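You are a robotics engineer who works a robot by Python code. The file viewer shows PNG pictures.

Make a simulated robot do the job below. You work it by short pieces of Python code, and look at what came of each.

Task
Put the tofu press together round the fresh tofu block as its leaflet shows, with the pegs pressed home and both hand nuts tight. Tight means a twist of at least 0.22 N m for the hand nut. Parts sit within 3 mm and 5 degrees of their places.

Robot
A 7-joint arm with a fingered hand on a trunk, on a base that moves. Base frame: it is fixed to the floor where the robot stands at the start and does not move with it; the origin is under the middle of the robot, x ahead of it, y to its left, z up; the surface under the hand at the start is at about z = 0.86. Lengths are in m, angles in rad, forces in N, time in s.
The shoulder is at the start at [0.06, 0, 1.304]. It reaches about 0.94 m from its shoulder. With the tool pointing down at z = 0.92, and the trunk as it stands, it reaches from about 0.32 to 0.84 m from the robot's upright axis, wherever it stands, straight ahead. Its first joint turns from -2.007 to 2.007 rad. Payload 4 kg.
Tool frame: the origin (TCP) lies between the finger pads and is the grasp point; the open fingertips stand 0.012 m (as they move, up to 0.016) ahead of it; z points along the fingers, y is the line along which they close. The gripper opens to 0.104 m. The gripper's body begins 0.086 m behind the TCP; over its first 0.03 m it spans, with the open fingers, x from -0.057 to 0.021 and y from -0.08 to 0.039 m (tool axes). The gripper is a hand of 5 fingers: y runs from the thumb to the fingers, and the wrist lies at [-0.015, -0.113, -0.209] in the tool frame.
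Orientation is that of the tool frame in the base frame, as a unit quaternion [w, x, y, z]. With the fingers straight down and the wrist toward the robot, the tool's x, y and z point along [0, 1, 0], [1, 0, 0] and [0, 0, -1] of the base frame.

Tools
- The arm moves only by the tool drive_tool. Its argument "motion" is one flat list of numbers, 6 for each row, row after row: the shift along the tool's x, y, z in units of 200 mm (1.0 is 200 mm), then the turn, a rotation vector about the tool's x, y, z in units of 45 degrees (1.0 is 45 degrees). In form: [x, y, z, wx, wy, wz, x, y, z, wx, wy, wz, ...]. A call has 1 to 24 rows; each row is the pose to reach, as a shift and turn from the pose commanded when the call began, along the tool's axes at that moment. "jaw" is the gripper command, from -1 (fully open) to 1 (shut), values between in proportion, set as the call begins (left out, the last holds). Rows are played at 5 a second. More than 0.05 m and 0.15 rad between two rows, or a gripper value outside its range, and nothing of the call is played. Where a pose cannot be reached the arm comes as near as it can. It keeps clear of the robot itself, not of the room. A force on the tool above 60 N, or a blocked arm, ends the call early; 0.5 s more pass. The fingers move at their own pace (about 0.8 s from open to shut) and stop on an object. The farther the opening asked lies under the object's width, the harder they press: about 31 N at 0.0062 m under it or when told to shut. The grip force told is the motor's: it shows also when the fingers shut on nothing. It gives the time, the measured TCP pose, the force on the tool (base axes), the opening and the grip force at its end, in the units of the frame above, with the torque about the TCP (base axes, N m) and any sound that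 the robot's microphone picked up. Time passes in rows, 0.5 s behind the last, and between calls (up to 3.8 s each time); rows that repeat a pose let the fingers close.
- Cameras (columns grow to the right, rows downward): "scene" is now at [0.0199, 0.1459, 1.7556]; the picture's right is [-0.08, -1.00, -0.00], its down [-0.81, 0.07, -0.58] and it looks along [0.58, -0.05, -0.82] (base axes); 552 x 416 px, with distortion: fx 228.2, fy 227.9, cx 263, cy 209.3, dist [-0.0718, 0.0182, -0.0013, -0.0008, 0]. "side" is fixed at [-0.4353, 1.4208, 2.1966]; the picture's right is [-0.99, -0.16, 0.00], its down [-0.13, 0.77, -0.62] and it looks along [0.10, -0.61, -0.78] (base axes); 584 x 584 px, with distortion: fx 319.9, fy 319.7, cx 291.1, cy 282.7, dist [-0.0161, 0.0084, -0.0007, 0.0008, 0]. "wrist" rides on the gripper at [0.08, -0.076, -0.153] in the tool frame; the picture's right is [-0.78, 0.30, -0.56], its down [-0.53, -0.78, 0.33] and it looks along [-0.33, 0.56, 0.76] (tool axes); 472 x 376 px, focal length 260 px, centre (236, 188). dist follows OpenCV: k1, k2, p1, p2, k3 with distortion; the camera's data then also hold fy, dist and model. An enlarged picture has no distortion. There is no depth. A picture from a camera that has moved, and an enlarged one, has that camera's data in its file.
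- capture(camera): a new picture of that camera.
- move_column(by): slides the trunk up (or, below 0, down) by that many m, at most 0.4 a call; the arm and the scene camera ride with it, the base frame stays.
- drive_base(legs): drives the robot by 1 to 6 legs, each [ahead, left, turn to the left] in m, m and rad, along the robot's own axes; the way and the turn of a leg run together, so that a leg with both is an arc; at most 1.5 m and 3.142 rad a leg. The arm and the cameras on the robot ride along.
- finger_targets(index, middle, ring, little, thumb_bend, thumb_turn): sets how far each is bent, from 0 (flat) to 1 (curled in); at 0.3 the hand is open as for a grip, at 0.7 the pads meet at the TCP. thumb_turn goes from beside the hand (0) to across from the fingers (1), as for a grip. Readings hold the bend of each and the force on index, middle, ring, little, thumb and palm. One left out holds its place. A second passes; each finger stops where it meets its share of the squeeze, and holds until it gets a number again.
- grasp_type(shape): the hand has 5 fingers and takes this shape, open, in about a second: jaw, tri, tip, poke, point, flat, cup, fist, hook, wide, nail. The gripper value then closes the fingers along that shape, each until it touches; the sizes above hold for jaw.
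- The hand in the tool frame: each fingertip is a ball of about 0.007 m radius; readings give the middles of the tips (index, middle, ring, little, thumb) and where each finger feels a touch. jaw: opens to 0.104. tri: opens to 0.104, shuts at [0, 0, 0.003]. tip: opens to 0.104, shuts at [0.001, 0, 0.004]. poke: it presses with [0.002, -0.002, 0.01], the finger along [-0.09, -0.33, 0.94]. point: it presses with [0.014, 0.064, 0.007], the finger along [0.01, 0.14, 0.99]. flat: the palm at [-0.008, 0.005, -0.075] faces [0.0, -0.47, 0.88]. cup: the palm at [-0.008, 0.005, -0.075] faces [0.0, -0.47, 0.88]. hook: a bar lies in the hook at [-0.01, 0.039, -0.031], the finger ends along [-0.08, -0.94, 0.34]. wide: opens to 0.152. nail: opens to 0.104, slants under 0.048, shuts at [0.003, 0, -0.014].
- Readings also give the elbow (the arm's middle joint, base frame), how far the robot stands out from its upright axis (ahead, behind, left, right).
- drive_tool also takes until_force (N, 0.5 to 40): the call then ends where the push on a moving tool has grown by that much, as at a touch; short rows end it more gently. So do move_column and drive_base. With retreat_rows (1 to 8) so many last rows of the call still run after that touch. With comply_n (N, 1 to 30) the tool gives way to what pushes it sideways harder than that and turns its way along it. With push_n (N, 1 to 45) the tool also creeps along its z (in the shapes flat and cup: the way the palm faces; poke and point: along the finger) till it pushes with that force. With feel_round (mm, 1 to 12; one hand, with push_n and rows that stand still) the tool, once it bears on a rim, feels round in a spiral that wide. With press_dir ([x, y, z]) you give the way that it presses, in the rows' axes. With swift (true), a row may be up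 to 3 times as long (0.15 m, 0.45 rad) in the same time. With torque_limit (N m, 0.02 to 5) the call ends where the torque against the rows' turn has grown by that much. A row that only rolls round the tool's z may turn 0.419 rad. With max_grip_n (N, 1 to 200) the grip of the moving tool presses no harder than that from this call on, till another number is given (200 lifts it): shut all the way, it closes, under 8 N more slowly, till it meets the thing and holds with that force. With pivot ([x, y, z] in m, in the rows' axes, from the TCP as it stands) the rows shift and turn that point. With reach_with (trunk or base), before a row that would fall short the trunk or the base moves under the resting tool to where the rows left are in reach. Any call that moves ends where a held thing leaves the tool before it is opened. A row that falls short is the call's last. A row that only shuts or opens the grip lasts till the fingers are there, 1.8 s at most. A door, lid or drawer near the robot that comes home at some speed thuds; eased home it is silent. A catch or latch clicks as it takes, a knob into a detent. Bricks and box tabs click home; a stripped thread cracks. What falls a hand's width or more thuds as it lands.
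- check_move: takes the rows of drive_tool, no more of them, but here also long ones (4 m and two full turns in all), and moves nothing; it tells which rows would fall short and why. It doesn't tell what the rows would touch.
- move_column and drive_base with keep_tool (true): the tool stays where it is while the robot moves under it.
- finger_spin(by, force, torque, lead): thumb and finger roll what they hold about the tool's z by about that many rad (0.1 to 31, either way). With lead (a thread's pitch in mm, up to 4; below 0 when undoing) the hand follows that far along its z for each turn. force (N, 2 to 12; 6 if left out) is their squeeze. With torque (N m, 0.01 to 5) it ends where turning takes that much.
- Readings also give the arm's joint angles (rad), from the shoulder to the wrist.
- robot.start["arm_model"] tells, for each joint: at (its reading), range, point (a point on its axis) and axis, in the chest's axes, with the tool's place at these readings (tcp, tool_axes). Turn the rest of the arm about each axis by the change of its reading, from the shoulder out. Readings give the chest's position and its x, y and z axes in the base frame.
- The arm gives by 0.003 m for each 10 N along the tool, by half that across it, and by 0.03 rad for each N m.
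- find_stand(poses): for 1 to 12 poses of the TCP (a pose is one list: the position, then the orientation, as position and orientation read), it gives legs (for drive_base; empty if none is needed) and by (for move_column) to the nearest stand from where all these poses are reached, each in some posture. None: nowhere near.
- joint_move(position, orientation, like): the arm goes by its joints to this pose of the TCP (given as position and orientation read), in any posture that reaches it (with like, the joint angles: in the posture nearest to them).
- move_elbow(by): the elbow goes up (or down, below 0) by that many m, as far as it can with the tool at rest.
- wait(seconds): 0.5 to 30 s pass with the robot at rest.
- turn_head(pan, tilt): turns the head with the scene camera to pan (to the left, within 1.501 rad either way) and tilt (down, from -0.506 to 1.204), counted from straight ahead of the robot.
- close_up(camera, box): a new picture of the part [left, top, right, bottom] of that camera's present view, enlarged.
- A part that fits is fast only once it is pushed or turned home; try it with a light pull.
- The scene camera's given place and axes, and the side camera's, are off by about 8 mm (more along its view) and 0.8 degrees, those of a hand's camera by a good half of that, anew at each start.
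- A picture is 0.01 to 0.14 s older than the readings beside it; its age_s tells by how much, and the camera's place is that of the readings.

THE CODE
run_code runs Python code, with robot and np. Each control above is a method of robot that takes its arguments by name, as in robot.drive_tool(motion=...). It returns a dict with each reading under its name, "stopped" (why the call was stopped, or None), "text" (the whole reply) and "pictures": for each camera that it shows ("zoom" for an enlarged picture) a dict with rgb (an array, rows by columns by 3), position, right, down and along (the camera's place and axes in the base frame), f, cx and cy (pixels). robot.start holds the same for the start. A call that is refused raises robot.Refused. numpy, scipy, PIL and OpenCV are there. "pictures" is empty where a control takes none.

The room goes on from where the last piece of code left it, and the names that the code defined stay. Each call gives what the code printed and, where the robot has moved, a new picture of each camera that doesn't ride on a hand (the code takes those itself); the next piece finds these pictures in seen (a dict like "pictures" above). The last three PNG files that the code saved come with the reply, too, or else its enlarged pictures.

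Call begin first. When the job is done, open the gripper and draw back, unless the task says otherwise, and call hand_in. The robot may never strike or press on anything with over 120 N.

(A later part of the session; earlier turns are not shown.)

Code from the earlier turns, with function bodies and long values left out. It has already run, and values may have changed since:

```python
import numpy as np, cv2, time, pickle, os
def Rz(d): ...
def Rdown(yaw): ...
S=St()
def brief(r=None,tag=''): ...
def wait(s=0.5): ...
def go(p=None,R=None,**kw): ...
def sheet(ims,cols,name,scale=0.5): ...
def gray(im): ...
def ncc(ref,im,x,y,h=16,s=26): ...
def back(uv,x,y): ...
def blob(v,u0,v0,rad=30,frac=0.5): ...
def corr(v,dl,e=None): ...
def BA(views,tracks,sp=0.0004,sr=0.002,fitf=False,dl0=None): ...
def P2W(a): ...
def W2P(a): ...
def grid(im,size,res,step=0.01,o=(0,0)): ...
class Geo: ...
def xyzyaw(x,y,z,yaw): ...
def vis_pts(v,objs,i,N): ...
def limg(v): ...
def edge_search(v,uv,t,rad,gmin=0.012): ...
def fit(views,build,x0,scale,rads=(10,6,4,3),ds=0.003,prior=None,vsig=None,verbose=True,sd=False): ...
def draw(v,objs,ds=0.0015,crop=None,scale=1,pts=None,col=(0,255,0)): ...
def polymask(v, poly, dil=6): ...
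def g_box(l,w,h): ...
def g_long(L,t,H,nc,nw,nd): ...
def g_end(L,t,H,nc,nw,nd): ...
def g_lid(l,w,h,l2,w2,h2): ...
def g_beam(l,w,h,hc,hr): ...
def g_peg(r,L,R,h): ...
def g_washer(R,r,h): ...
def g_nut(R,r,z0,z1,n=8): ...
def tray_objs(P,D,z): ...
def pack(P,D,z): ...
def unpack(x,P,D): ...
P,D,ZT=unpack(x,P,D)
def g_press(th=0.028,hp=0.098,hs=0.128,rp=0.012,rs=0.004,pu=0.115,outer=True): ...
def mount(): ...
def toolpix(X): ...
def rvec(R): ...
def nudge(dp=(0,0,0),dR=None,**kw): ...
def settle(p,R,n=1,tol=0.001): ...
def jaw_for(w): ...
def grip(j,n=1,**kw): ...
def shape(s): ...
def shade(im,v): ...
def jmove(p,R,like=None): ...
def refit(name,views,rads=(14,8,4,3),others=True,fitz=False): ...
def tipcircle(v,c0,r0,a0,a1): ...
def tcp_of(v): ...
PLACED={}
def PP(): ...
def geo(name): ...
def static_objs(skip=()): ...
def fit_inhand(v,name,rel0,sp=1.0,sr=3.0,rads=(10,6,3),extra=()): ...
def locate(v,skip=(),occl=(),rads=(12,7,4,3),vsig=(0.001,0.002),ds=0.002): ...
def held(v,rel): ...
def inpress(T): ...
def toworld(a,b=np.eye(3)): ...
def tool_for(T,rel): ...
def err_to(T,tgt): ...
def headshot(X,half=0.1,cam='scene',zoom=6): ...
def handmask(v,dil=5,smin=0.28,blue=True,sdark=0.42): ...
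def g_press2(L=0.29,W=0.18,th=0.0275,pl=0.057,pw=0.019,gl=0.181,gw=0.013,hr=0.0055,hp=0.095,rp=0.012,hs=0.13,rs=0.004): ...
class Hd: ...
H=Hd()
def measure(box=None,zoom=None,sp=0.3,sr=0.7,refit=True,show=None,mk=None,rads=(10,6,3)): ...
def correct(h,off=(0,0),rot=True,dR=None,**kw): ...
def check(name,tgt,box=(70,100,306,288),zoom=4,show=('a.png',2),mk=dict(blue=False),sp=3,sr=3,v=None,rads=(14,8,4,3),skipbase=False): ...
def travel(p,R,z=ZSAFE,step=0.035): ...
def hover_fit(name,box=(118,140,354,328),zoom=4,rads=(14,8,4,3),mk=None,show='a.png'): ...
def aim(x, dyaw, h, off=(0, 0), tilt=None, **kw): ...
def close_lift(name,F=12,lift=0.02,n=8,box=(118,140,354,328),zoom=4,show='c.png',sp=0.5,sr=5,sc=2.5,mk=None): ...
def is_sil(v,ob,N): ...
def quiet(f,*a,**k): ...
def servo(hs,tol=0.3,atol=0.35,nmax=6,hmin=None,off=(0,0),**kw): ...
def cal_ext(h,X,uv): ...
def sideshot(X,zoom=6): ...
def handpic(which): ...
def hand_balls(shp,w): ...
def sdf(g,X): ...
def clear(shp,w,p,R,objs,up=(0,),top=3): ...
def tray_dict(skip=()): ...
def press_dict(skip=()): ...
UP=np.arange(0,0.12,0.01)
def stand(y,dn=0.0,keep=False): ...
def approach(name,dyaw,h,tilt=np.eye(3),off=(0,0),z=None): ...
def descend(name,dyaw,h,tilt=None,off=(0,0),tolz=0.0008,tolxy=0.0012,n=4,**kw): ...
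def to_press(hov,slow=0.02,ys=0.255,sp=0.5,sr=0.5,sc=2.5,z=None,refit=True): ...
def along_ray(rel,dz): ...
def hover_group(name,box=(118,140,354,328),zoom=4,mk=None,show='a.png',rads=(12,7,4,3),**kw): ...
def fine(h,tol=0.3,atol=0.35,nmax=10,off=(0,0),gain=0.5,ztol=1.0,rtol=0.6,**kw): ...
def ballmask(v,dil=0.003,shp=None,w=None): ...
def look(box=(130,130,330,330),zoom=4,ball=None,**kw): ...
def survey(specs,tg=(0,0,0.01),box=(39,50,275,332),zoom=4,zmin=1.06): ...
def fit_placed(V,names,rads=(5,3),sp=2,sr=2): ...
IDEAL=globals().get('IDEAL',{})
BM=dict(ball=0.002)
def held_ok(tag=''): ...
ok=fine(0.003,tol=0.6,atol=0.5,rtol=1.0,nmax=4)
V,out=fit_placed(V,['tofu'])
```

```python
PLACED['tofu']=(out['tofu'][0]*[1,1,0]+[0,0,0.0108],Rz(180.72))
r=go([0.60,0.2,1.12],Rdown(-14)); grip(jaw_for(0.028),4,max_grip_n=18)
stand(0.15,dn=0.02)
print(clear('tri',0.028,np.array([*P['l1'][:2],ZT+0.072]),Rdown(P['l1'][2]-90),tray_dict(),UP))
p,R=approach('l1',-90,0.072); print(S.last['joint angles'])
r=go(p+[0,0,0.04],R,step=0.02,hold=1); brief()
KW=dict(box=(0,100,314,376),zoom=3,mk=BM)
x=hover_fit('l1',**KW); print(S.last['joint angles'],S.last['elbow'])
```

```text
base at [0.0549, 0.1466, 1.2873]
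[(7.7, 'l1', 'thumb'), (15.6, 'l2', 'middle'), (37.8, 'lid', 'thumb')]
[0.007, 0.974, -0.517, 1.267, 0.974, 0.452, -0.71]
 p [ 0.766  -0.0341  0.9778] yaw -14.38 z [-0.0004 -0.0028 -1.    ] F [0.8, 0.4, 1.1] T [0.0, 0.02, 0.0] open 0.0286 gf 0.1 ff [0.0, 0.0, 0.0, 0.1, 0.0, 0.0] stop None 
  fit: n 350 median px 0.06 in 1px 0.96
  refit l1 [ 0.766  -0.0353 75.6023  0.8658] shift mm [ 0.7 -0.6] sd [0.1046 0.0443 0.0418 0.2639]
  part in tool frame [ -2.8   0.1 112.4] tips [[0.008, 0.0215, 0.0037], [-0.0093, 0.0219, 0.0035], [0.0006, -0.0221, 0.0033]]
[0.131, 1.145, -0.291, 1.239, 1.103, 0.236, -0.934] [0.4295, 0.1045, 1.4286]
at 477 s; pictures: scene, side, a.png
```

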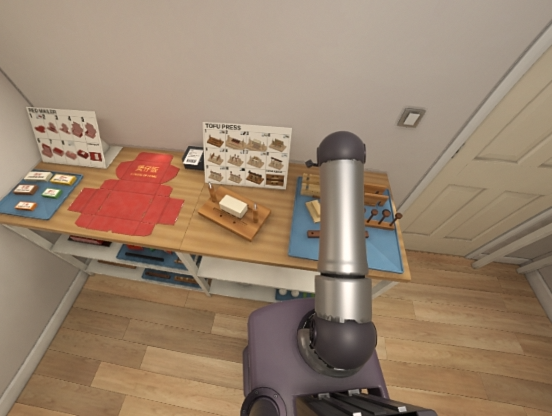

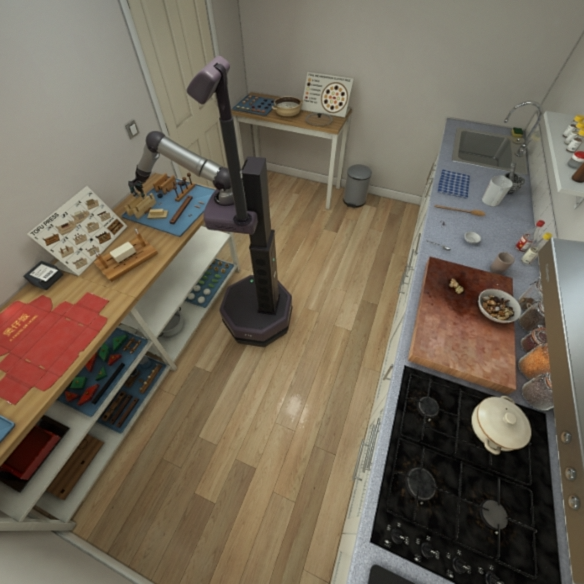

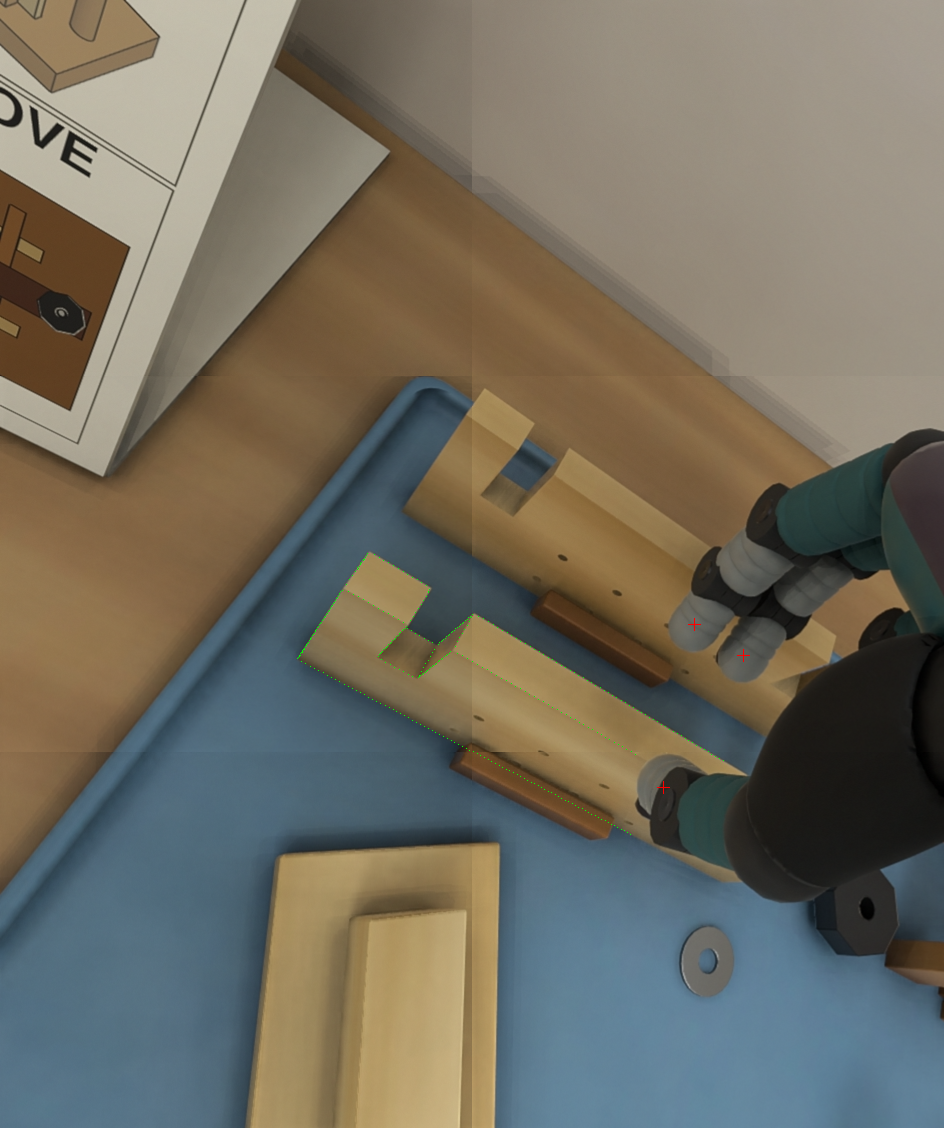

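```python
KW=dict(box=(79,150,315,338),zoom=4,mk=BM)
r=aim(x,-90,0.092,step=0.005); x=quiet(hover_fit,'l1',**KW)
ok=descend('l1',-90,0.0715,tolz=0.0008,tolxy=0.001,**KW); print(ok)
if ok:
    REL=close_lift('l1',F=18,lift=0.025,box=KW['box'],zoom=4,mk=BM,sp=2,sr=2,sc=1.5)
```

```text
refit l1 [ 0.7654 -0.0353 75.5635  0.8649] shift mm [ 0.1 -0.6] sd [0.0661 0.0278 0.03   0.159 ]
  part in tool frame [ 0.5 -1.2 92.5] tips [[0.008, 0.0215, 0.0037], [-0.0093, 0.0219, 0.0035], [0.0006, -0.0221, 0.0033]]
  refit l1 [ 0.765  -0.0352 75.65    0.8649] shift mm [-0.3 -0.5] sd [0.0458 0.0239 0.0257 0.119 ]
  part in tool frame [ 0.1  0.6 71.3] tips [[0.008, 0.0215, 0.0037], [-0.0093, 0.0219, 0.0035], [0.0006, -0.0221, 0.0033]]
True
 p [ 0.765  -0.0367  0.9367] yaw -14.22 z [-0.0032 -0.0025 -1.    ] F [0.21, -0.02, 0.05] T [0.0, -0.02, 0.02] open 0.0078 gf 17.9 ff [8.7, 7.3, 0.1, 0.0, 15.4, 0.1] stop None 
[[0.0083, 0.0094, 0.0038], [-0.0099, 0.0084, 0.0046], [-0.0249, -0.0048, -0.0656], [-0.0378, -0.0057, -0.0694], [0.0001, -0.0118, 0.0022]]
  fit: n 326 median px 0.28 in 1px 0.83
  refit l1 [ 0.7644 -0.0361 75.2131  0.8647] shift mm [-0.6 -0.9] sd [0.0527 0.0307 0.0327 0.1608]
  part in tool frame [-0.7 -0.8 71. ] tips [[0.0083, 0.0094, 0.0038], [-0.0099, 0.0084, 0.0046], [0.0001, -0.0118, 0.0022]]
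 p [ 0.7651 -0.0365  0.9625] yaw -14.22 z [-0.0032 -0.0025 -1.    ] F [-0.01, 0.05, -0.81] T [0.01, -0.01, 0.0] open 0.0068 gf 18.0 ff [7.6, 7.9, 0.0, 0.1, 15.7, 0.0] stop None 
  fit: n 537 median px 0.05 in 1px 0.98
  in hand change mm [-1.05  1.4   0.45] deg [0.78 0.78 1.48] sd [0.04 0.03 0.14 0.03 0.03 0.02]
(array([ 0.0004, -0.0022,  0.0705]), array([[ 0.9998, -0.0159, -0.014 ],
       [-0.0157, -0.9998,  0.0148],
       [-0.0143, -0.0146, -0.9998]]))
at 487 s; pictures: scene, side, a.png, c.png
```

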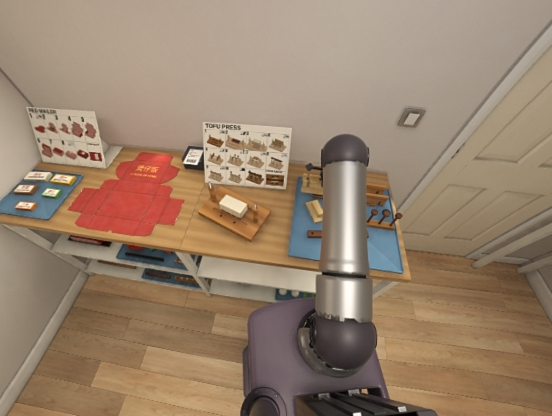

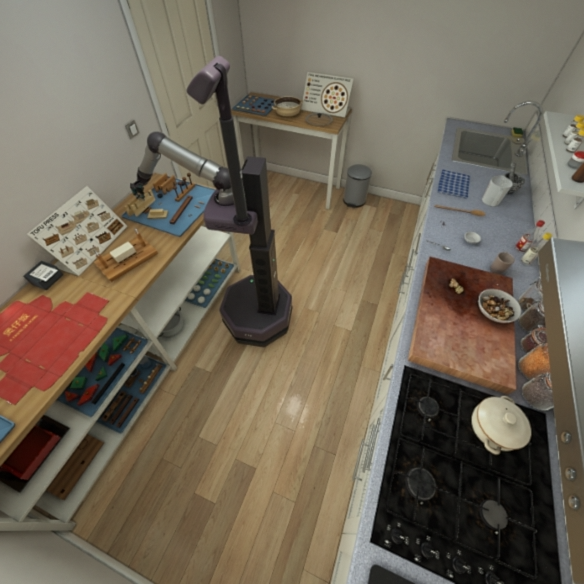

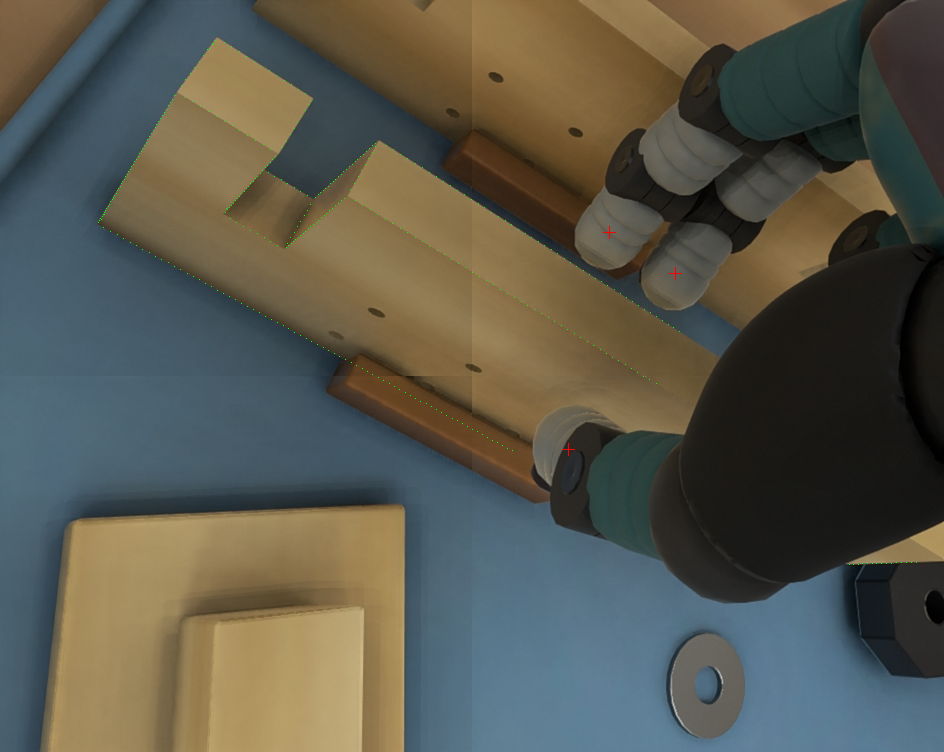

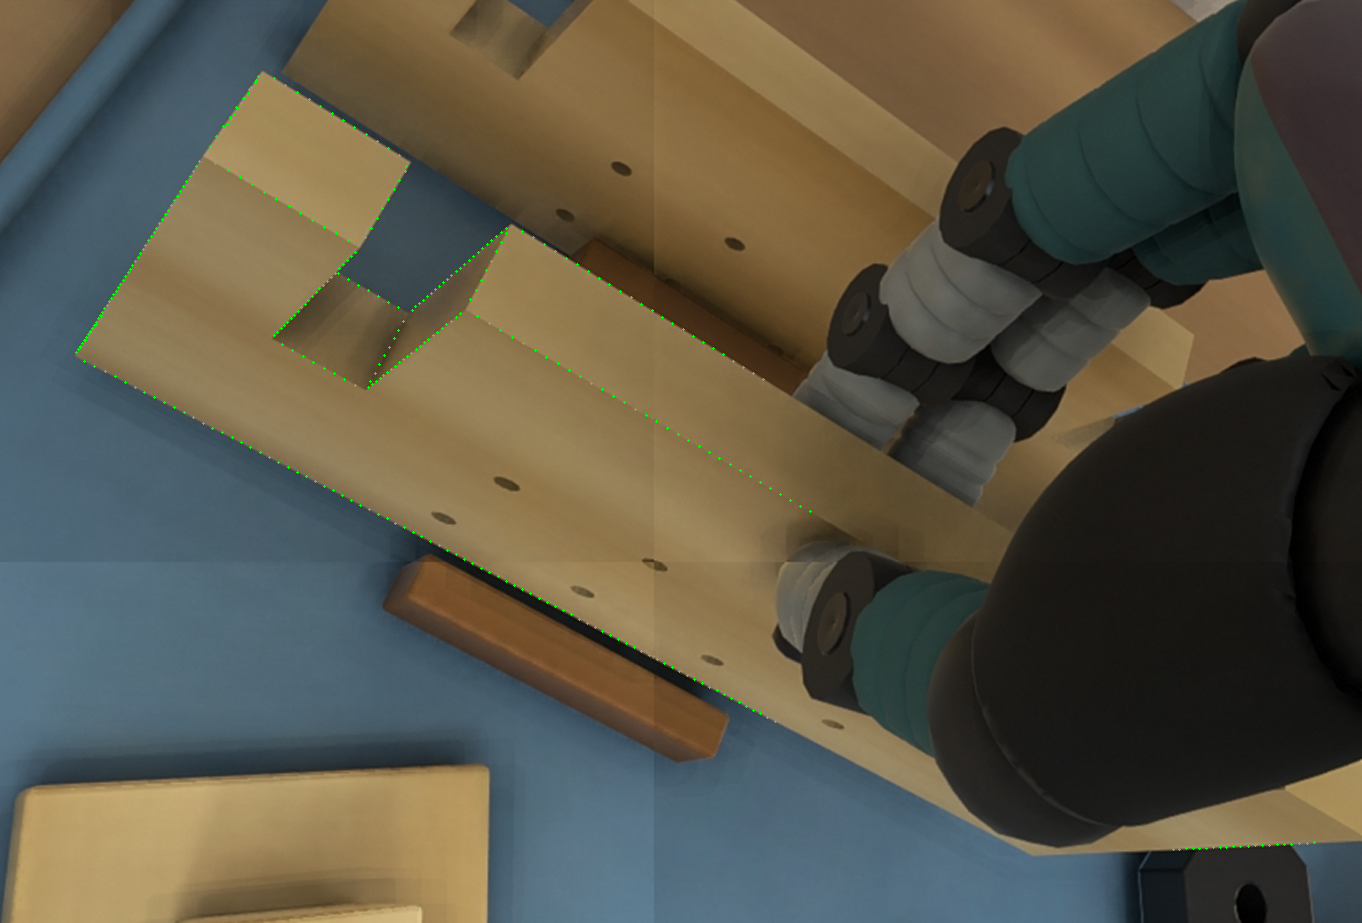

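```python
D['long']=np.array([0.180,0.012,0.076,0.0655,0.013,0.035]); D['end']=np.array([0.136,0.012,0.070,0.0395,0.013,0.035])
H.rel=fit_inhand(H.v,'l1',H.rel,sp=2,sr=2)
r=go([S.cp[0],S.cp[1],1.13],step=0.015); held_ok()
r=go([0.68,0.12,1.13],Rdown(-25),step=0.02); held_ok()
H.tgt=(np.array([0,-0.0395,-0.006]),np.eye(3)); H.box=(30,94,345,345); H.zoom=3; H.mk=BM
e=to_press(0.075,slow=0.03,z=1.13,sp=2,sr=2,sc=1.5)
```

```text
fit: n 541 median px 0.06 in 1px 0.98
  in hand change mm [ 0.03  0.03 -0.12] deg [-0.02 -0.07 -0.  ] sd [0.04 0.03 0.14 0.03 0.03 0.02]
 p [ 0.7655 -0.0369  1.1303] yaw -14.22 z [-0.0032 -0.0025 -1.    ] F [0.8, 0.2, -1.5] T [-0.01, 0.02, -0.05] open 0.0073 gf 18.2 ff [8.7, 7.9, 0.0, 0.0, 16.6, 0.0] stop None 
 p [0.6815 0.1232 1.1309] yaw -25.07 z [ 0.0005 -0.0044 -1.    ] F [-0.3, -0.2, -0.9] T [0.01, 0.03, 0.01] open 0.0073 gf 17.8 ff [8.7, 7.9, 0.0, 0.1, 16.5, 0.0] stop None 
[0.7244 0.3585 1.0306] -35.06885849630862 [ 0.003  -0.0192 -0.9998]
  base at [0.0597, 0.2565, 1.2866]
 p [0.7255 0.3569 1.1319] yaw -35.33 z [ 0.0029 -0.0143 -0.9999] F [-0.4, 0.7, -1.3] T [-0.02, 0.05, 0.02] open 0.0067 gf 17.6 ff [7.8, 7.4, 0.0, 0.0, 15.1, 0.1] stop None 
[-0.963, 1.136, -1.196, 1.426, 0.763, 0.689, 0.478]
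 p [0.7215 0.3547 1.0315] yaw -34.87 z [ 0.0002 -0.0134 -0.9999] F [-0.5, -0.7, -2.1] T [0.01, -0.05, 0.02] open 0.0057 gf 17.9 ff [7.8, 7.4, 0.0, 0.1, 15.2, 0.0] stop None 
[-0.922, 1.276, -1.065, 1.443, 0.85, 0.517, 0.48]
  in hand change mm [-2.52 -0.99 -0.32] deg [-0.93  1.98 -2.04] sd [0.05 0.05 0.2  0.04 0.05 0.04]
  PART err mm [-4.22  2.06 74.49] deg [ 1.32  1.9  -1.86] | tcp [0.723  0.3571 1.0304] cmd [0.7233 0.3572 1.0313]
at 502 s; pictures: scene, side, a.png
```

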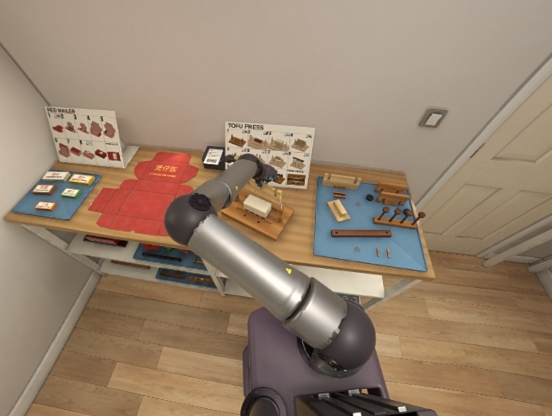

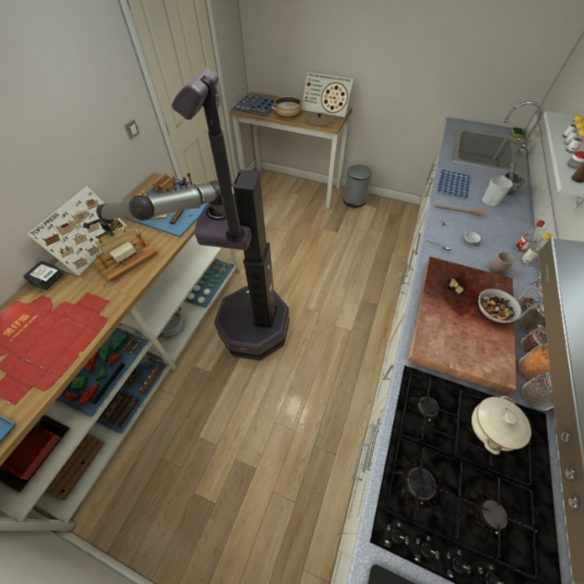

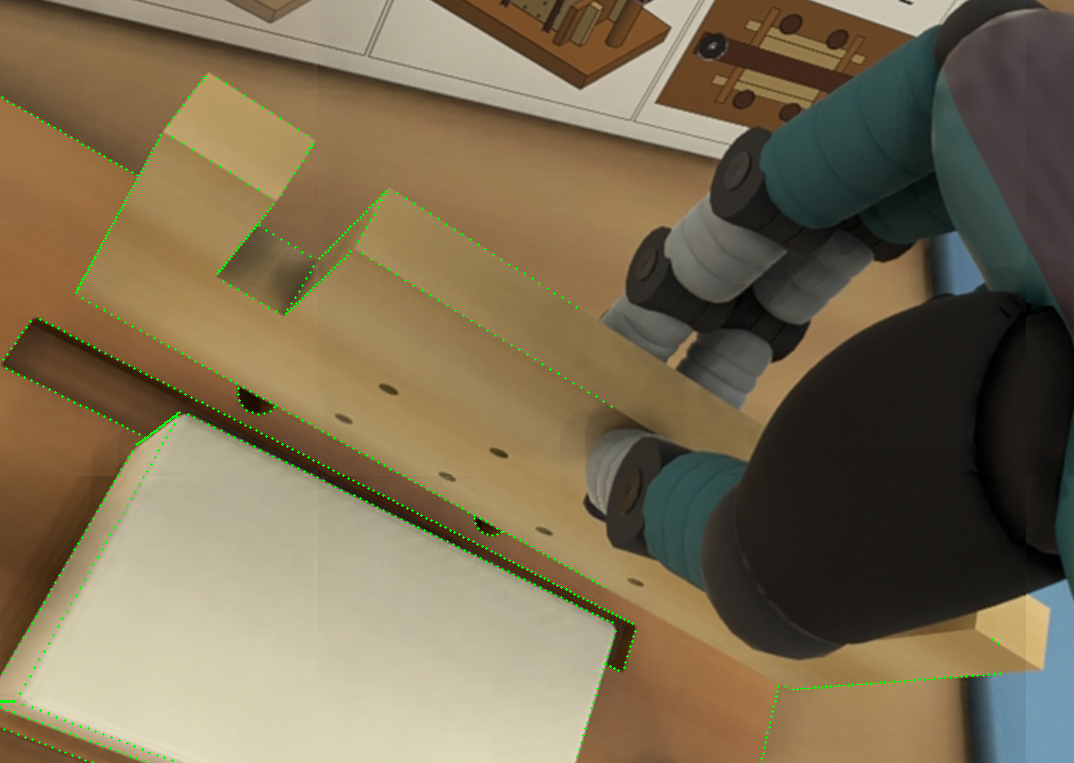

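```python
MK=dict(sp=1.5,sr=1.5)
correct(0.066,off=(0,-0.002),step=0.004); e=quiet(measure,**MK)
correct(0.035,off=(0,-0.002),step=0.004,until_force=2); brief(); e=quiet(measure,**MK)
correct(0.014,off=(0,-0.001),step=0.004,until_force=2); brief(); e=quiet(measure,show=('a.png',1.5),**MK)
```

```text
in hand change mm [-0.09 -0.01  0.03] deg [-0.02  0.06 -0.  ] sd [0.07 0.08 0.23 0.05 0.07 0.04]
  PART err mm [-0.69 -2.1  66.36] deg [-0.3   0.26 -0.05] | tcp [0.7257 0.3572 1.0224] cmd [0.7263 0.3575 1.0229]
 p [0.7261 0.3547 0.9927] yaw -33.15 z [ 0.0429  0.0005 -0.9991] F [0.4, -0.6, -1.1] T [0.01, -0.03, -0.01] open 0.0071 gf 17.6 ff [8.3, 7.8, 0.0, 0.0, 16.1, 0.1] stop None 
  in hand change mm [ 0.99  2.54 -0.11] deg [ 2.36 -0.53  0.89] sd [0.08 0.1  0.27 0.07 0.08 0.05]
  PART err mm [ 3.85 -2.41 35.79] deg [ 0.78 -2.42  0.83] | tcp [0.7274 0.3576 0.9919] cmd [0.7267 0.3577 0.9915]
 p [0.724  0.3573 0.9694] yaw -33.87 z [ 0.0261 -0.0405 -0.9988] F [-0.3, 0.9, -1.0] T [-0.01, -0.01, -0.01] open 0.0071 gf 18.4 ff [8.2, 7.8, 0.1, 0.0, 16.1, 0.0] stop None 
  in hand change mm [ 1.29 -0.94  0.67] deg [-1.03 -1.44 -0.33] sd [0.06 0.06 0.29 0.06 0.06 0.05]
  PART err mm [ 0.64 -2.04 14.33] deg [-1.57 -0.02 -0.42] | tcp [0.725  0.3589 0.9699] cmd [0.7243 0.3583 0.9698]
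at 507 s; pictures: scene, side, a.png
```

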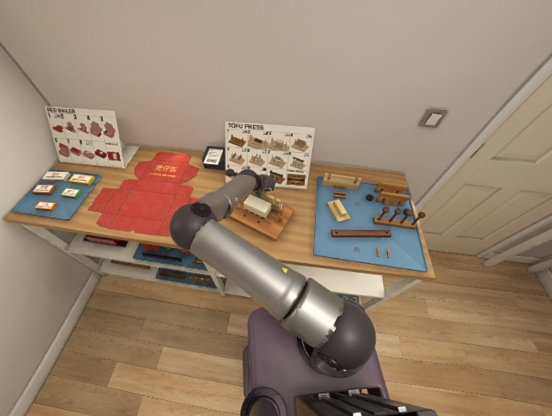

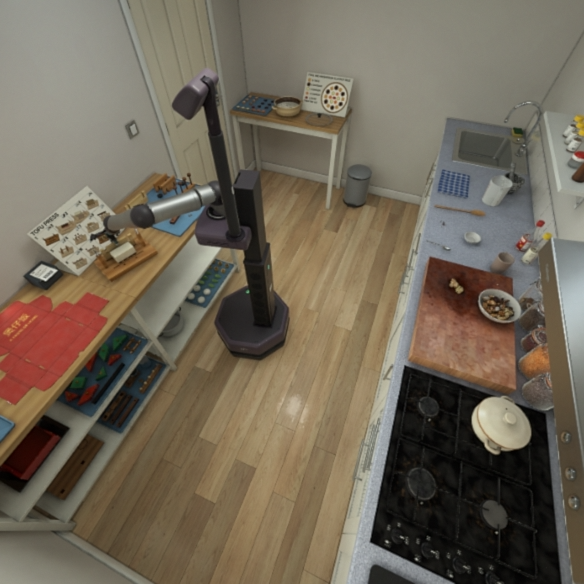

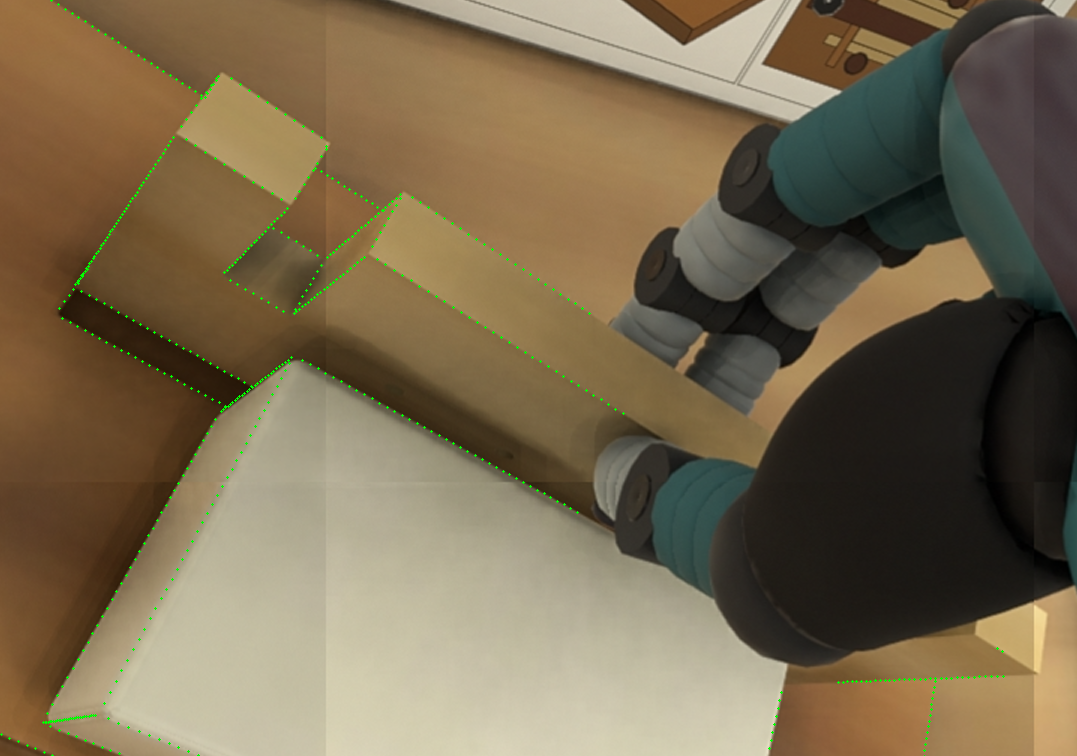

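```python
def fing(tag=''):
    r=S.last; f=np.array(r['fingertips'])*1000; print(tag,'t',r['t'],'open',r['opening'],'gf',r['gripper_force'],r['finger forces'],f[0].round(1),f[1].round(1),f[4].round(1))
fing()
for i in range(6): wait(1); fing('wait')
for i in range(6): nudge([0,0,0.001*(-1)**i],hold=1); fing('move')
for i in range(4): nudge([0,0,0.001*(-1)**i],hold=1,until_force=3); fing('uf')
e=quiet(measure,**MK)
```

```text
t 506.9 open 0.0071 gf 18.4 [8.2, 7.8, 0.1, 0.0, 16.1, 0.0] [8.3 9.4 3.8] [-8.9  9.1  4.4] [  0.3 -13.3   1.9]
wait t 507.9 open 0.0071 gf 17.9 [8.3, 7.8, 0.0, 0.0, 16.1, 0.1] [8.3 9.4 3.8] [-8.9  9.1  4.4] [  0.3 -13.3   1.9]
wait t 508.9 open 0.0071 gf 18.0 [8.3, 7.8, 0.0, 0.1, 16.1, 0.1] [8.3 9.4 3.8] [-8.9  9.1  4.4] [  0.3 -13.3   1.9]
wait t 509.9 open 0.0068 gf 17.9 [7.4, 8.1, 0.0, 0.0, 15.7, 0.0] [8.3 9.4 3.8] [-8.9  9.1  4.4] [ -0.5 -12.1   1.8]
wait t 510.9 open 0.0068 gf 17.7 [7.3, 8.2, 0.0, 0.1, 15.6, 0.0] [8.3 9.4 3.8] [-8.9  9.1  4.4] [ -0.5 -12.1   1.8]
wait t 511.9 open 0.0068 gf 17.7 [7.3, 8.3, 0.0, 0.1, 15.6, 0.0] [8.3 9.4 3.8] [-8.9  9.1  4.4] [ -0.5 -12.1   1.8]
wait t 512.9 open 0.0068 gf 17.9 [7.4, 8.2, 0.0, 0.0, 15.6, 0.0] [8.3 9.4 3.8] [-8.9  9.1  4.4] [ -0.5 -12.1   1.8]
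move t 513.5 open 0.0068 gf 17.8 [7.4, 8.2, 0.0, 0.0, 15.6, 0.0] [8.3 9.4 3.8] [-8.9  9.1  4.4] [ -0.5 -12.1   1.8]
move t 514.0 open 0.0068 gf 17.9 [7.5, 8.2, 0.1, 0.0, 15.5, 0.0] [8.3 9.4 3.8] [-8.9  9.1  4.4] [ -0.5 -12.1   1.8]
move t 514.6 open 0.0068 gf 17.8 [7.3, 8.3, 0.0, 0.1, 15.6, 0.1] [8.3 9.4 3.8] [-8.9  9.1  4.4] [ -0.5 -12.1   1.8]
move t 515.2 open 0.0068 gf 18.4 [7.4, 8.3, 0.0, 0.1, 15.6, 0.0] [8.3 9.4 3.8] [-8.9  9.1  4.4] [ -0.5 -12.1   1.8]
move t 515.7 open 0.0068 gf 17.8 [7.5, 8.2, 0.0, 0.0, 15.5, 0.0] [8.3 9.4 3.8] [-8.9  9.1  4.4] [ -0.5 -12.1   1.8]
move t 516.6 open 0.0068 gf 17.9 [7.3, 8.2, 0.1, 0.0, 15.6, 0.1] [8.3 9.4 3.8] [-8.9  9.1  4.4] [ -0.5 -12.1   1.8]
uf t 517.1 open 0.0068 gf 18.0 [7.3, 8.1, 0.0, 0.1, 15.7, 0.0] [8.3 9.4 3.8] [-8.9  9.1  4.4] [ -0.5 -12.1   1.8]
uf t 517.8 open 0.0068 gf 18.0 [7.4, 8.3, 0.0, 0.0, 15.6, 0.1] [8.3 9.4 3.8] [-8.9  9.1  4.4] [ -0.5 -12.1   1.8]
uf t 518.7 open 0.0068 gf 18.0 [7.4, 8.2, 0.0, 0.0, 15.6, 0.1] [8.3 9.4 3.8] [-8.9  9.1  4.4] [ -0.5 -12.1   1.8]
uf t 519.5 open 0.0068 gf 18.2 [7.4, 8.3, 0.0, 0.0, 15.7, 0.0] [8.3 9.4 3.8] [-8.9  9.1  4.4] [ -0.5 -12.1   1.8]
  in hand change mm [-0.87 -0.52 -0.19] deg [-0.36  0.9  -0.6 ] sd [0.05 0.06 0.28 0.06 0.06 0.05]
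  PART err mm [-1.98 -1.4  13.1 ] deg [-1.07  0.8  -1.04] | tcp [0.7238 0.3577 0.9688] cmd [0.7243 0.3583 0.9698]
at 520 s; pictures: scene, side, 1050_zoom.png, 1051_zoom.png, 1052_zoom.png
```

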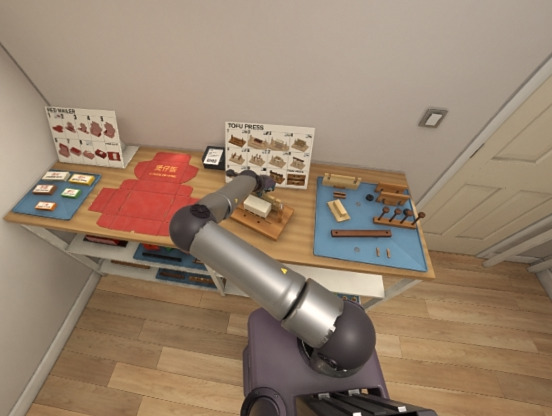

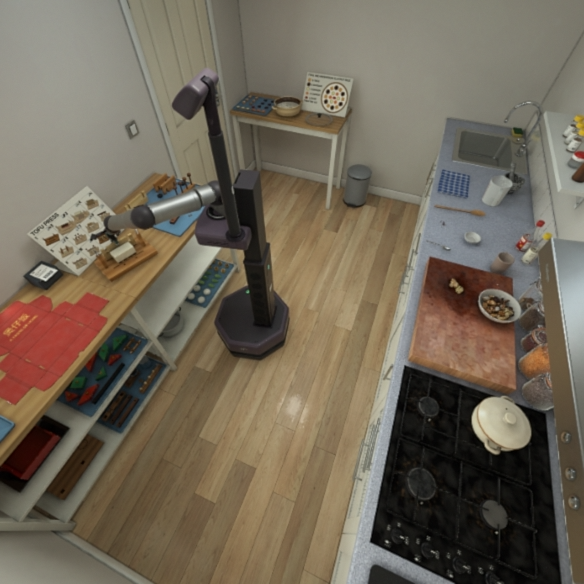

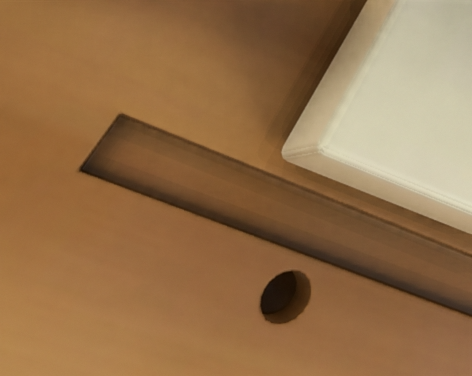

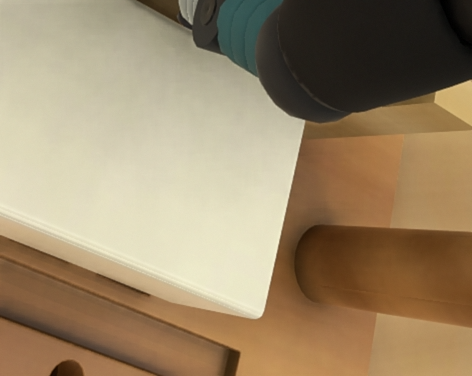

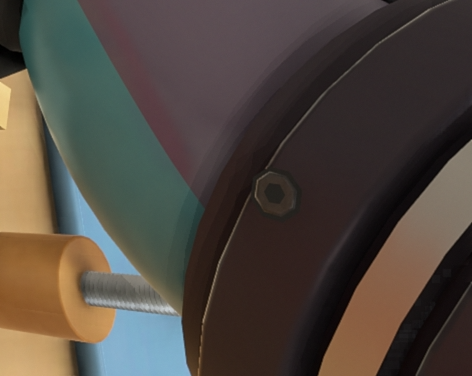

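```python
src=open('/workdir/lib16.py').read().replace("rtol=0.6,**kw):","rtol=0.6,refit=False,**kw):").replace("quiet(measure,refit=False,**kw)","quiet(measure,refit=refit,**kw)")
open('/workdir/lib16.py','w').write(src); exec(src)
H.box=(60,130,296,318); H.zoom=4
correct(0.010); e=quiet(measure,**MK)
ok=fine(0.008,tol=0.25,atol=0.15,rtol=0.4,nmax=14,refit=True,ztol=0.7,rads=(8,5,3),**MK); print(ok)
if ok:
    r=nudge([0,0,-0.0055],step=0.0007,until_force=2.5); brief(); fing()
    H.sunk=False; e=quiet(measure,show=('a.png',1.3),rads=(8,5,3),**MK)
```

```text
in hand change mm [-0.01  0.01  0.11] deg [-0.02 -0.03  0.01] sd [0.04 0.04 0.23 0.05 0.05 0.04]
  PART err mm [ 0.34 -0.04 10.29] deg [-0.15  0.35  0.11] | tcp [0.7247 0.3593 0.9659] cmd [0.7248 0.3592 0.9667]
  in hand change mm [-0.06 -0.06 -0.02] deg [-0.04  0.05 -0.01] sd [0.04 0.04 0.22 0.05 0.05 0.04]
  PART err mm [0.22 0.25 8.43] deg [0.15 0.   0.07] | tcp [0.7244 0.3588 0.9641] cmd [0.7245 0.3588 0.9648]
True
 p [0.7242 0.3575 0.9604] yaw -32.87 z [ 0.0193 -0.0145 -0.9997] F [-0.3, 0.7, -1.2] T [-0.02, 0.03, 0.0] open 0.0068 gf 17.9 ff [7.3, 8.2, 0.1, 0.0, 15.6, 0.0] stop None 
 t 522.8 open 0.0068 gf 17.9 [7.3, 8.2, 0.1, 0.0, 15.6, 0.0] [8.3 9.4 3.8] [-8.9  9.1  4.4] [ -0.5 -12.1   1.8]
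  in hand change mm [-0.02 -0.08  0.06] deg [-0.07  0.01 -0.  ] sd [0.07 0.06 0.21 0.07 0.08 0.04]
  PART err mm [0.6  0.19 4.08] deg [0.13 0.04 0.11] | tcp [0.7247 0.3591 0.9596] cmd [0.7245 0.3588 0.9593]
at 523 s; pictures: scene, side, a.png
```

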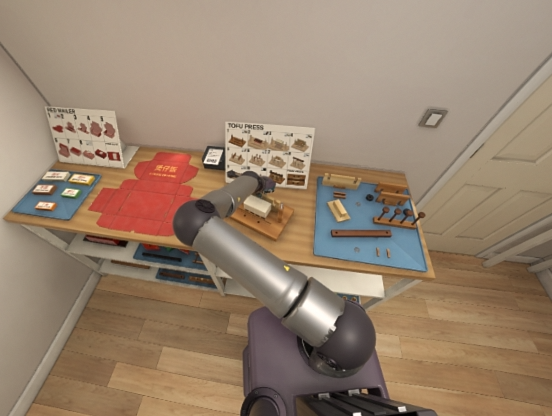

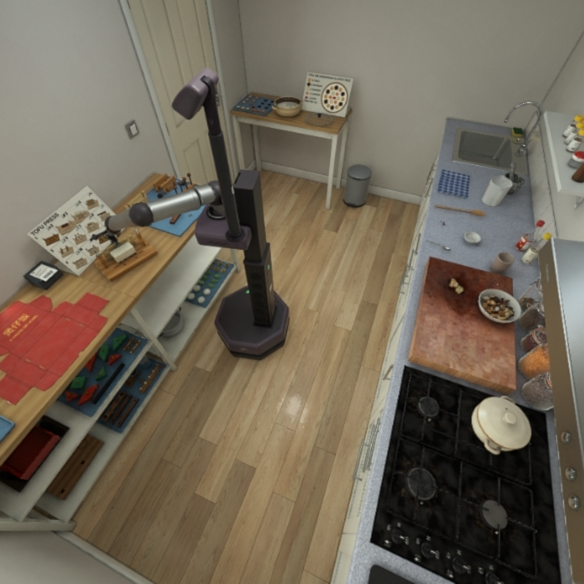

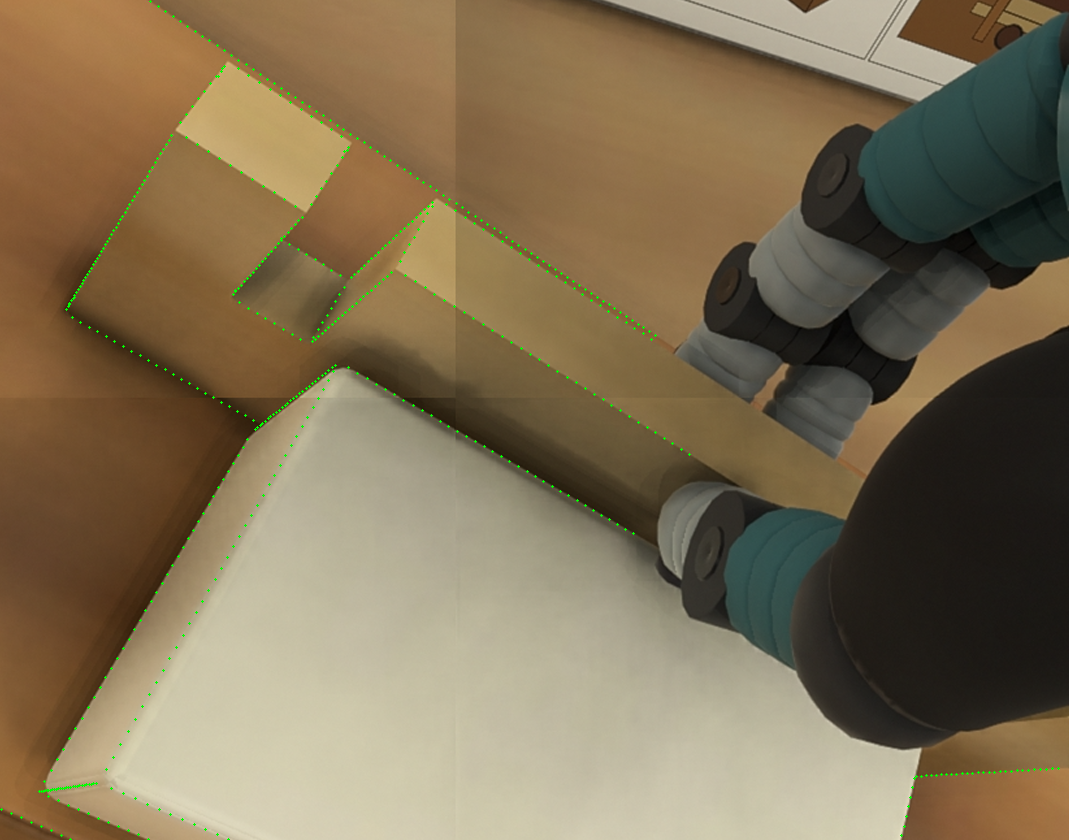

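```python
r=nudge([0,0,-0.0013],step=0.0005,until_force=2,hold=1); brief()
e=quiet(measure,rads=(8,5,3),**MK)
if e[0][2]<4.2:
    r=grip(jaw_for(0.022),6); brief()
    r=nudge([0,0,0.03],step=0.004,hold=1,until_force=3); brief()
    res=quiet(check,'l1',H.tgt,box=(60,130,296,318),mk=BM,rads=(8,5,3),sp=2,sr=2,show=('c.png',1.3))
```

```text
p [0.7236 0.3568 0.9584] yaw -32.87 z [ 0.0193 -0.0145 -0.9997] F [-0.5, -0.2, -1.0] T [-0.04, 0.0, 0.02] open 0.0068 gf 17.6 ff [7.4, 8.3, 0.0, 0.0, 15.6, 0.0] stop None 
  in hand change mm [ 0.04  0.03 -0.04] deg [ 0.04 -0.02 -0.02] sd [0.08 0.06 0.21 0.07 0.09 0.04]
  PART err mm [0.59 0.12 2.14] deg [0.16 0.07 0.03] | tcp [0.7248 0.3591 0.9578] cmd [0.7245 0.3588 0.958 ]
 p [0.7236 0.3572 0.9584] yaw -32.87 z [ 0.0183 -0.0128 -0.9997] F [-0.02, -0.02, 0.45] T [0.03, 0.04, -0.03] open 0.0219 gf 0.1 ff [0.0, 0.0, 0.1, 0.0, 1.4, 0.0] stop None 
 p [0.7243 0.3549 0.9875] yaw -32.87 z [ 0.0193 -0.0145 -0.9997] F [0.1, -0.2, -0.1] T [0.0, 0.0, 0.01] open 0.0219 gf 0.2 ff [0.0, 0.1, 0.0, 0.1, 0.1, 0.0] stop None 
  CHECK l1 mm [0.58 0.03 0.28] deg [-0.03 -0.02 -0.07] sd [0.08 0.07 0.1  0.05 0.07 0.02]
at 528 s; pictures: scene, side, c.png
```

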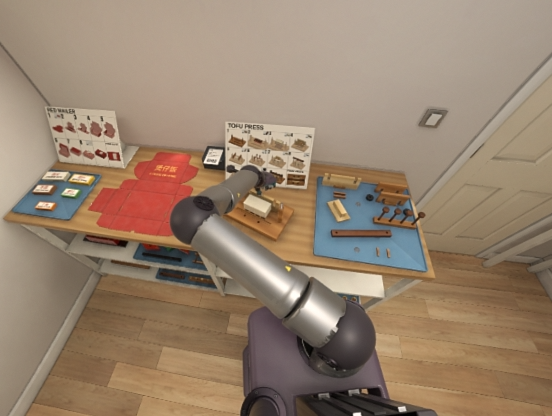

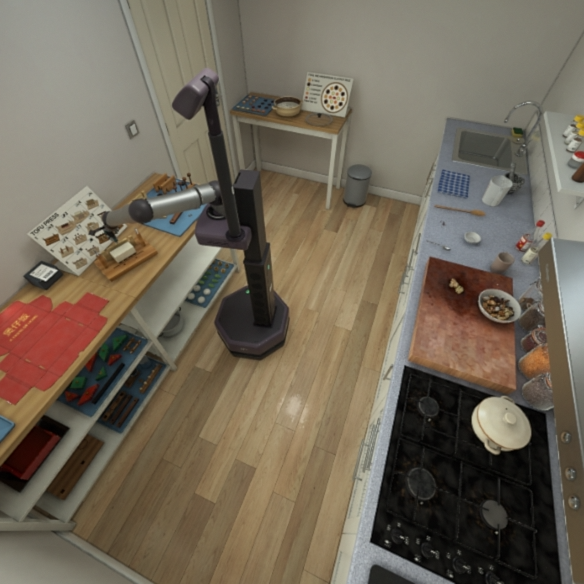

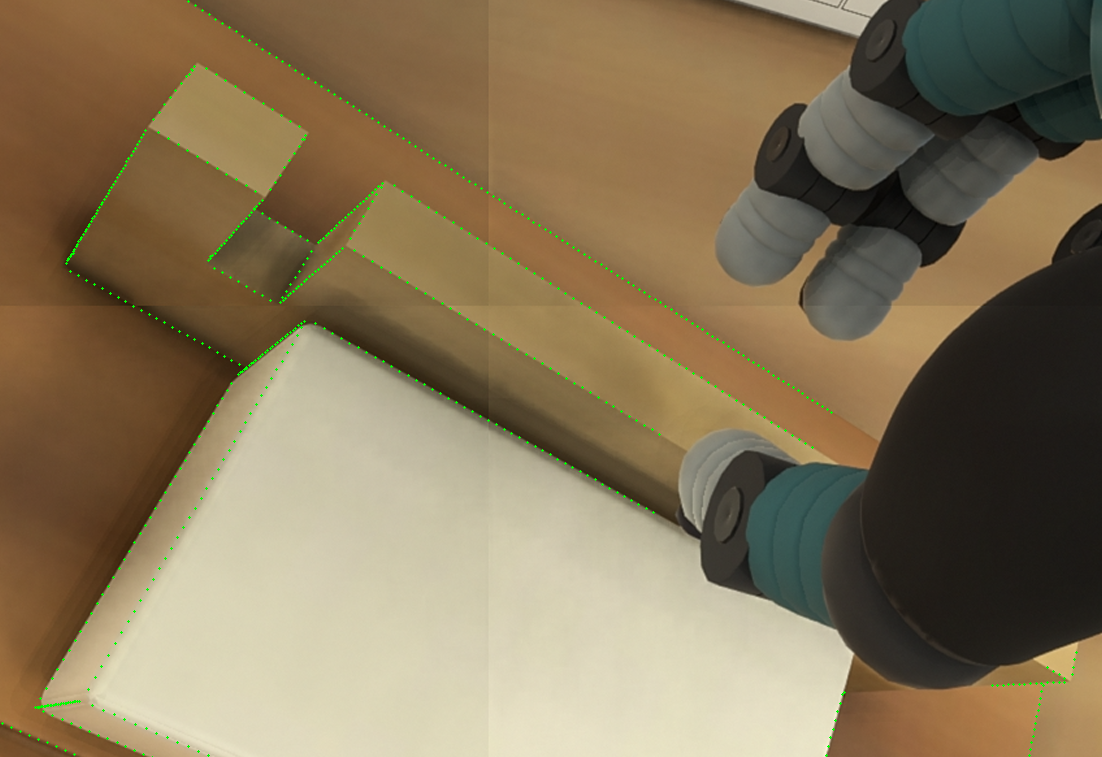

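```python
IDEAL['l1']=H.tgt; PLACED['l1']=(res[0]*[1,1,0]+[0,0,-0.006],Rz(-0.07)); P.pop('l1')
r=go([S.cp[0],S.cp[1],1.10],step=0.015); r=go([0.66,0.15,1.11],Rdown(-14)); grip(jaw_for(0.028),3)
stand(0.13,dn=0.03)
p,R=approach('l2',-90,0.072); print(S.last['joint angles'])
r=go(p+[0,0,0.04],R,step=0.02,hold=1); brief()
KW=dict(box=(79,150,315,338),zoom=4,mk=BM)
x=quiet(hover_fit,'l2',**KW); print(S.last['joint angles'],S.last['elbow'])
r=aim(x,-90,0.092,step=0.005); x=quiet(hover_fit,'l2',**KW)
ok=descend('l2',-90,0.0725,tolz=0.0006,tolxy=0.001,**KW); print(ok)
if ok:
    REL=close_lift('l2',F=18,lift=0.025,box=KW['box'],zoom=4,mk=BM,sp=2,sr=2,sc=1.2)
```

```text
base at [0.0599, 0.1309, 1.2859]
[0.051, 1.105, -0.48, 0.981, 0.75, 0.536, -0.435]
 p [ 0.8268 -0.0509  0.9757] yaw -14.54 z [-0.0028  0.0004 -1.    ] F [0.3, -0.2, 0.2] T [0.0, -0.02, -0.02] open 0.0271 gf 0.0 ff [0.0, 0.1, 0.0, 0.0, 0.1, 0.1] stop None 
  refit l2 [ 0.8283 -0.0511 75.5788  0.8661] shift mm [ 0.1 -0.3] sd [0.0867 0.0359 0.0339 0.2095]
  part in tool frame [ -1.9   1.5 110.2] tips [[0.0077, 0.0214, 0.0041], [-0.0088, 0.0205, 0.004], [0.0004, -0.0222, 0.003]]
[0.103, 1.29, -0.372, 0.939, 0.805, 0.367, -0.524] [0.45, 0.0934, 1.383]
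  refit l2 [ 0.8289 -0.0507 75.6392  0.8644] shift mm [0.7 0.1] sd [0.0535 0.0273 0.0263 0.1388]
  part in tool frame [-0.8 -0.7 92.6] tips [[0.0077, 0.0214, 0.0041], [-0.0088, 0.0205, 0.004], [0.0004, -0.0222, 0.003]]
  refit l2 [ 0.8278 -0.0528 75.6722  0.8648] shift mm [-0.4 -2. ] sd [0.0427 0.022  0.0229 0.1131]
  part in tool frame [ 0.3 -0.3 73.8] tips [[0.0077, 0.0214, 0.0041], [-0.0088, 0.0205, 0.004], [0.0004, -0.0222, 0.003]]
  refit l2 [ 0.8287 -0.0506 75.627   0.8648] shift mm [0.4 0.2] sd [0.0463 0.0245 0.0257 0.1199]
  part in tool frame [-0.3  0.3 71.5] tips [[0.0077, 0.0214, 0.0041], [-0.0088, 0.0205, 0.004], [0.0004, -0.0222, 0.003]]
  refit l2 [ 0.8279 -0.0513 75.6134  0.8664] shift mm [-0.3 -0.6] sd [0.0453 0.0234 0.0249 0.1177]
  part in tool frame [ 0.2 -0.7 73.5] tips [[0.0077, 0.0214, 0.0041], [-0.0088, 0.0205, 0.004], [0.0004, -0.0222, 0.003]]
  refit l2 [ 0.8276 -0.0521 75.6755  0.8649] shift mm [-0.6 -1.3] sd [0.0449 0.0225 0.0246 0.1146]
  part in tool frame [ 0.9 -1.1 71.8] tips [[0.0077, 0.0214, 0.0041], [-0.0088, 0.0205, 0.004], [0.0004, -0.0222, 0.003]]
False
at 546 s; pictures: scene, side, a.png
```

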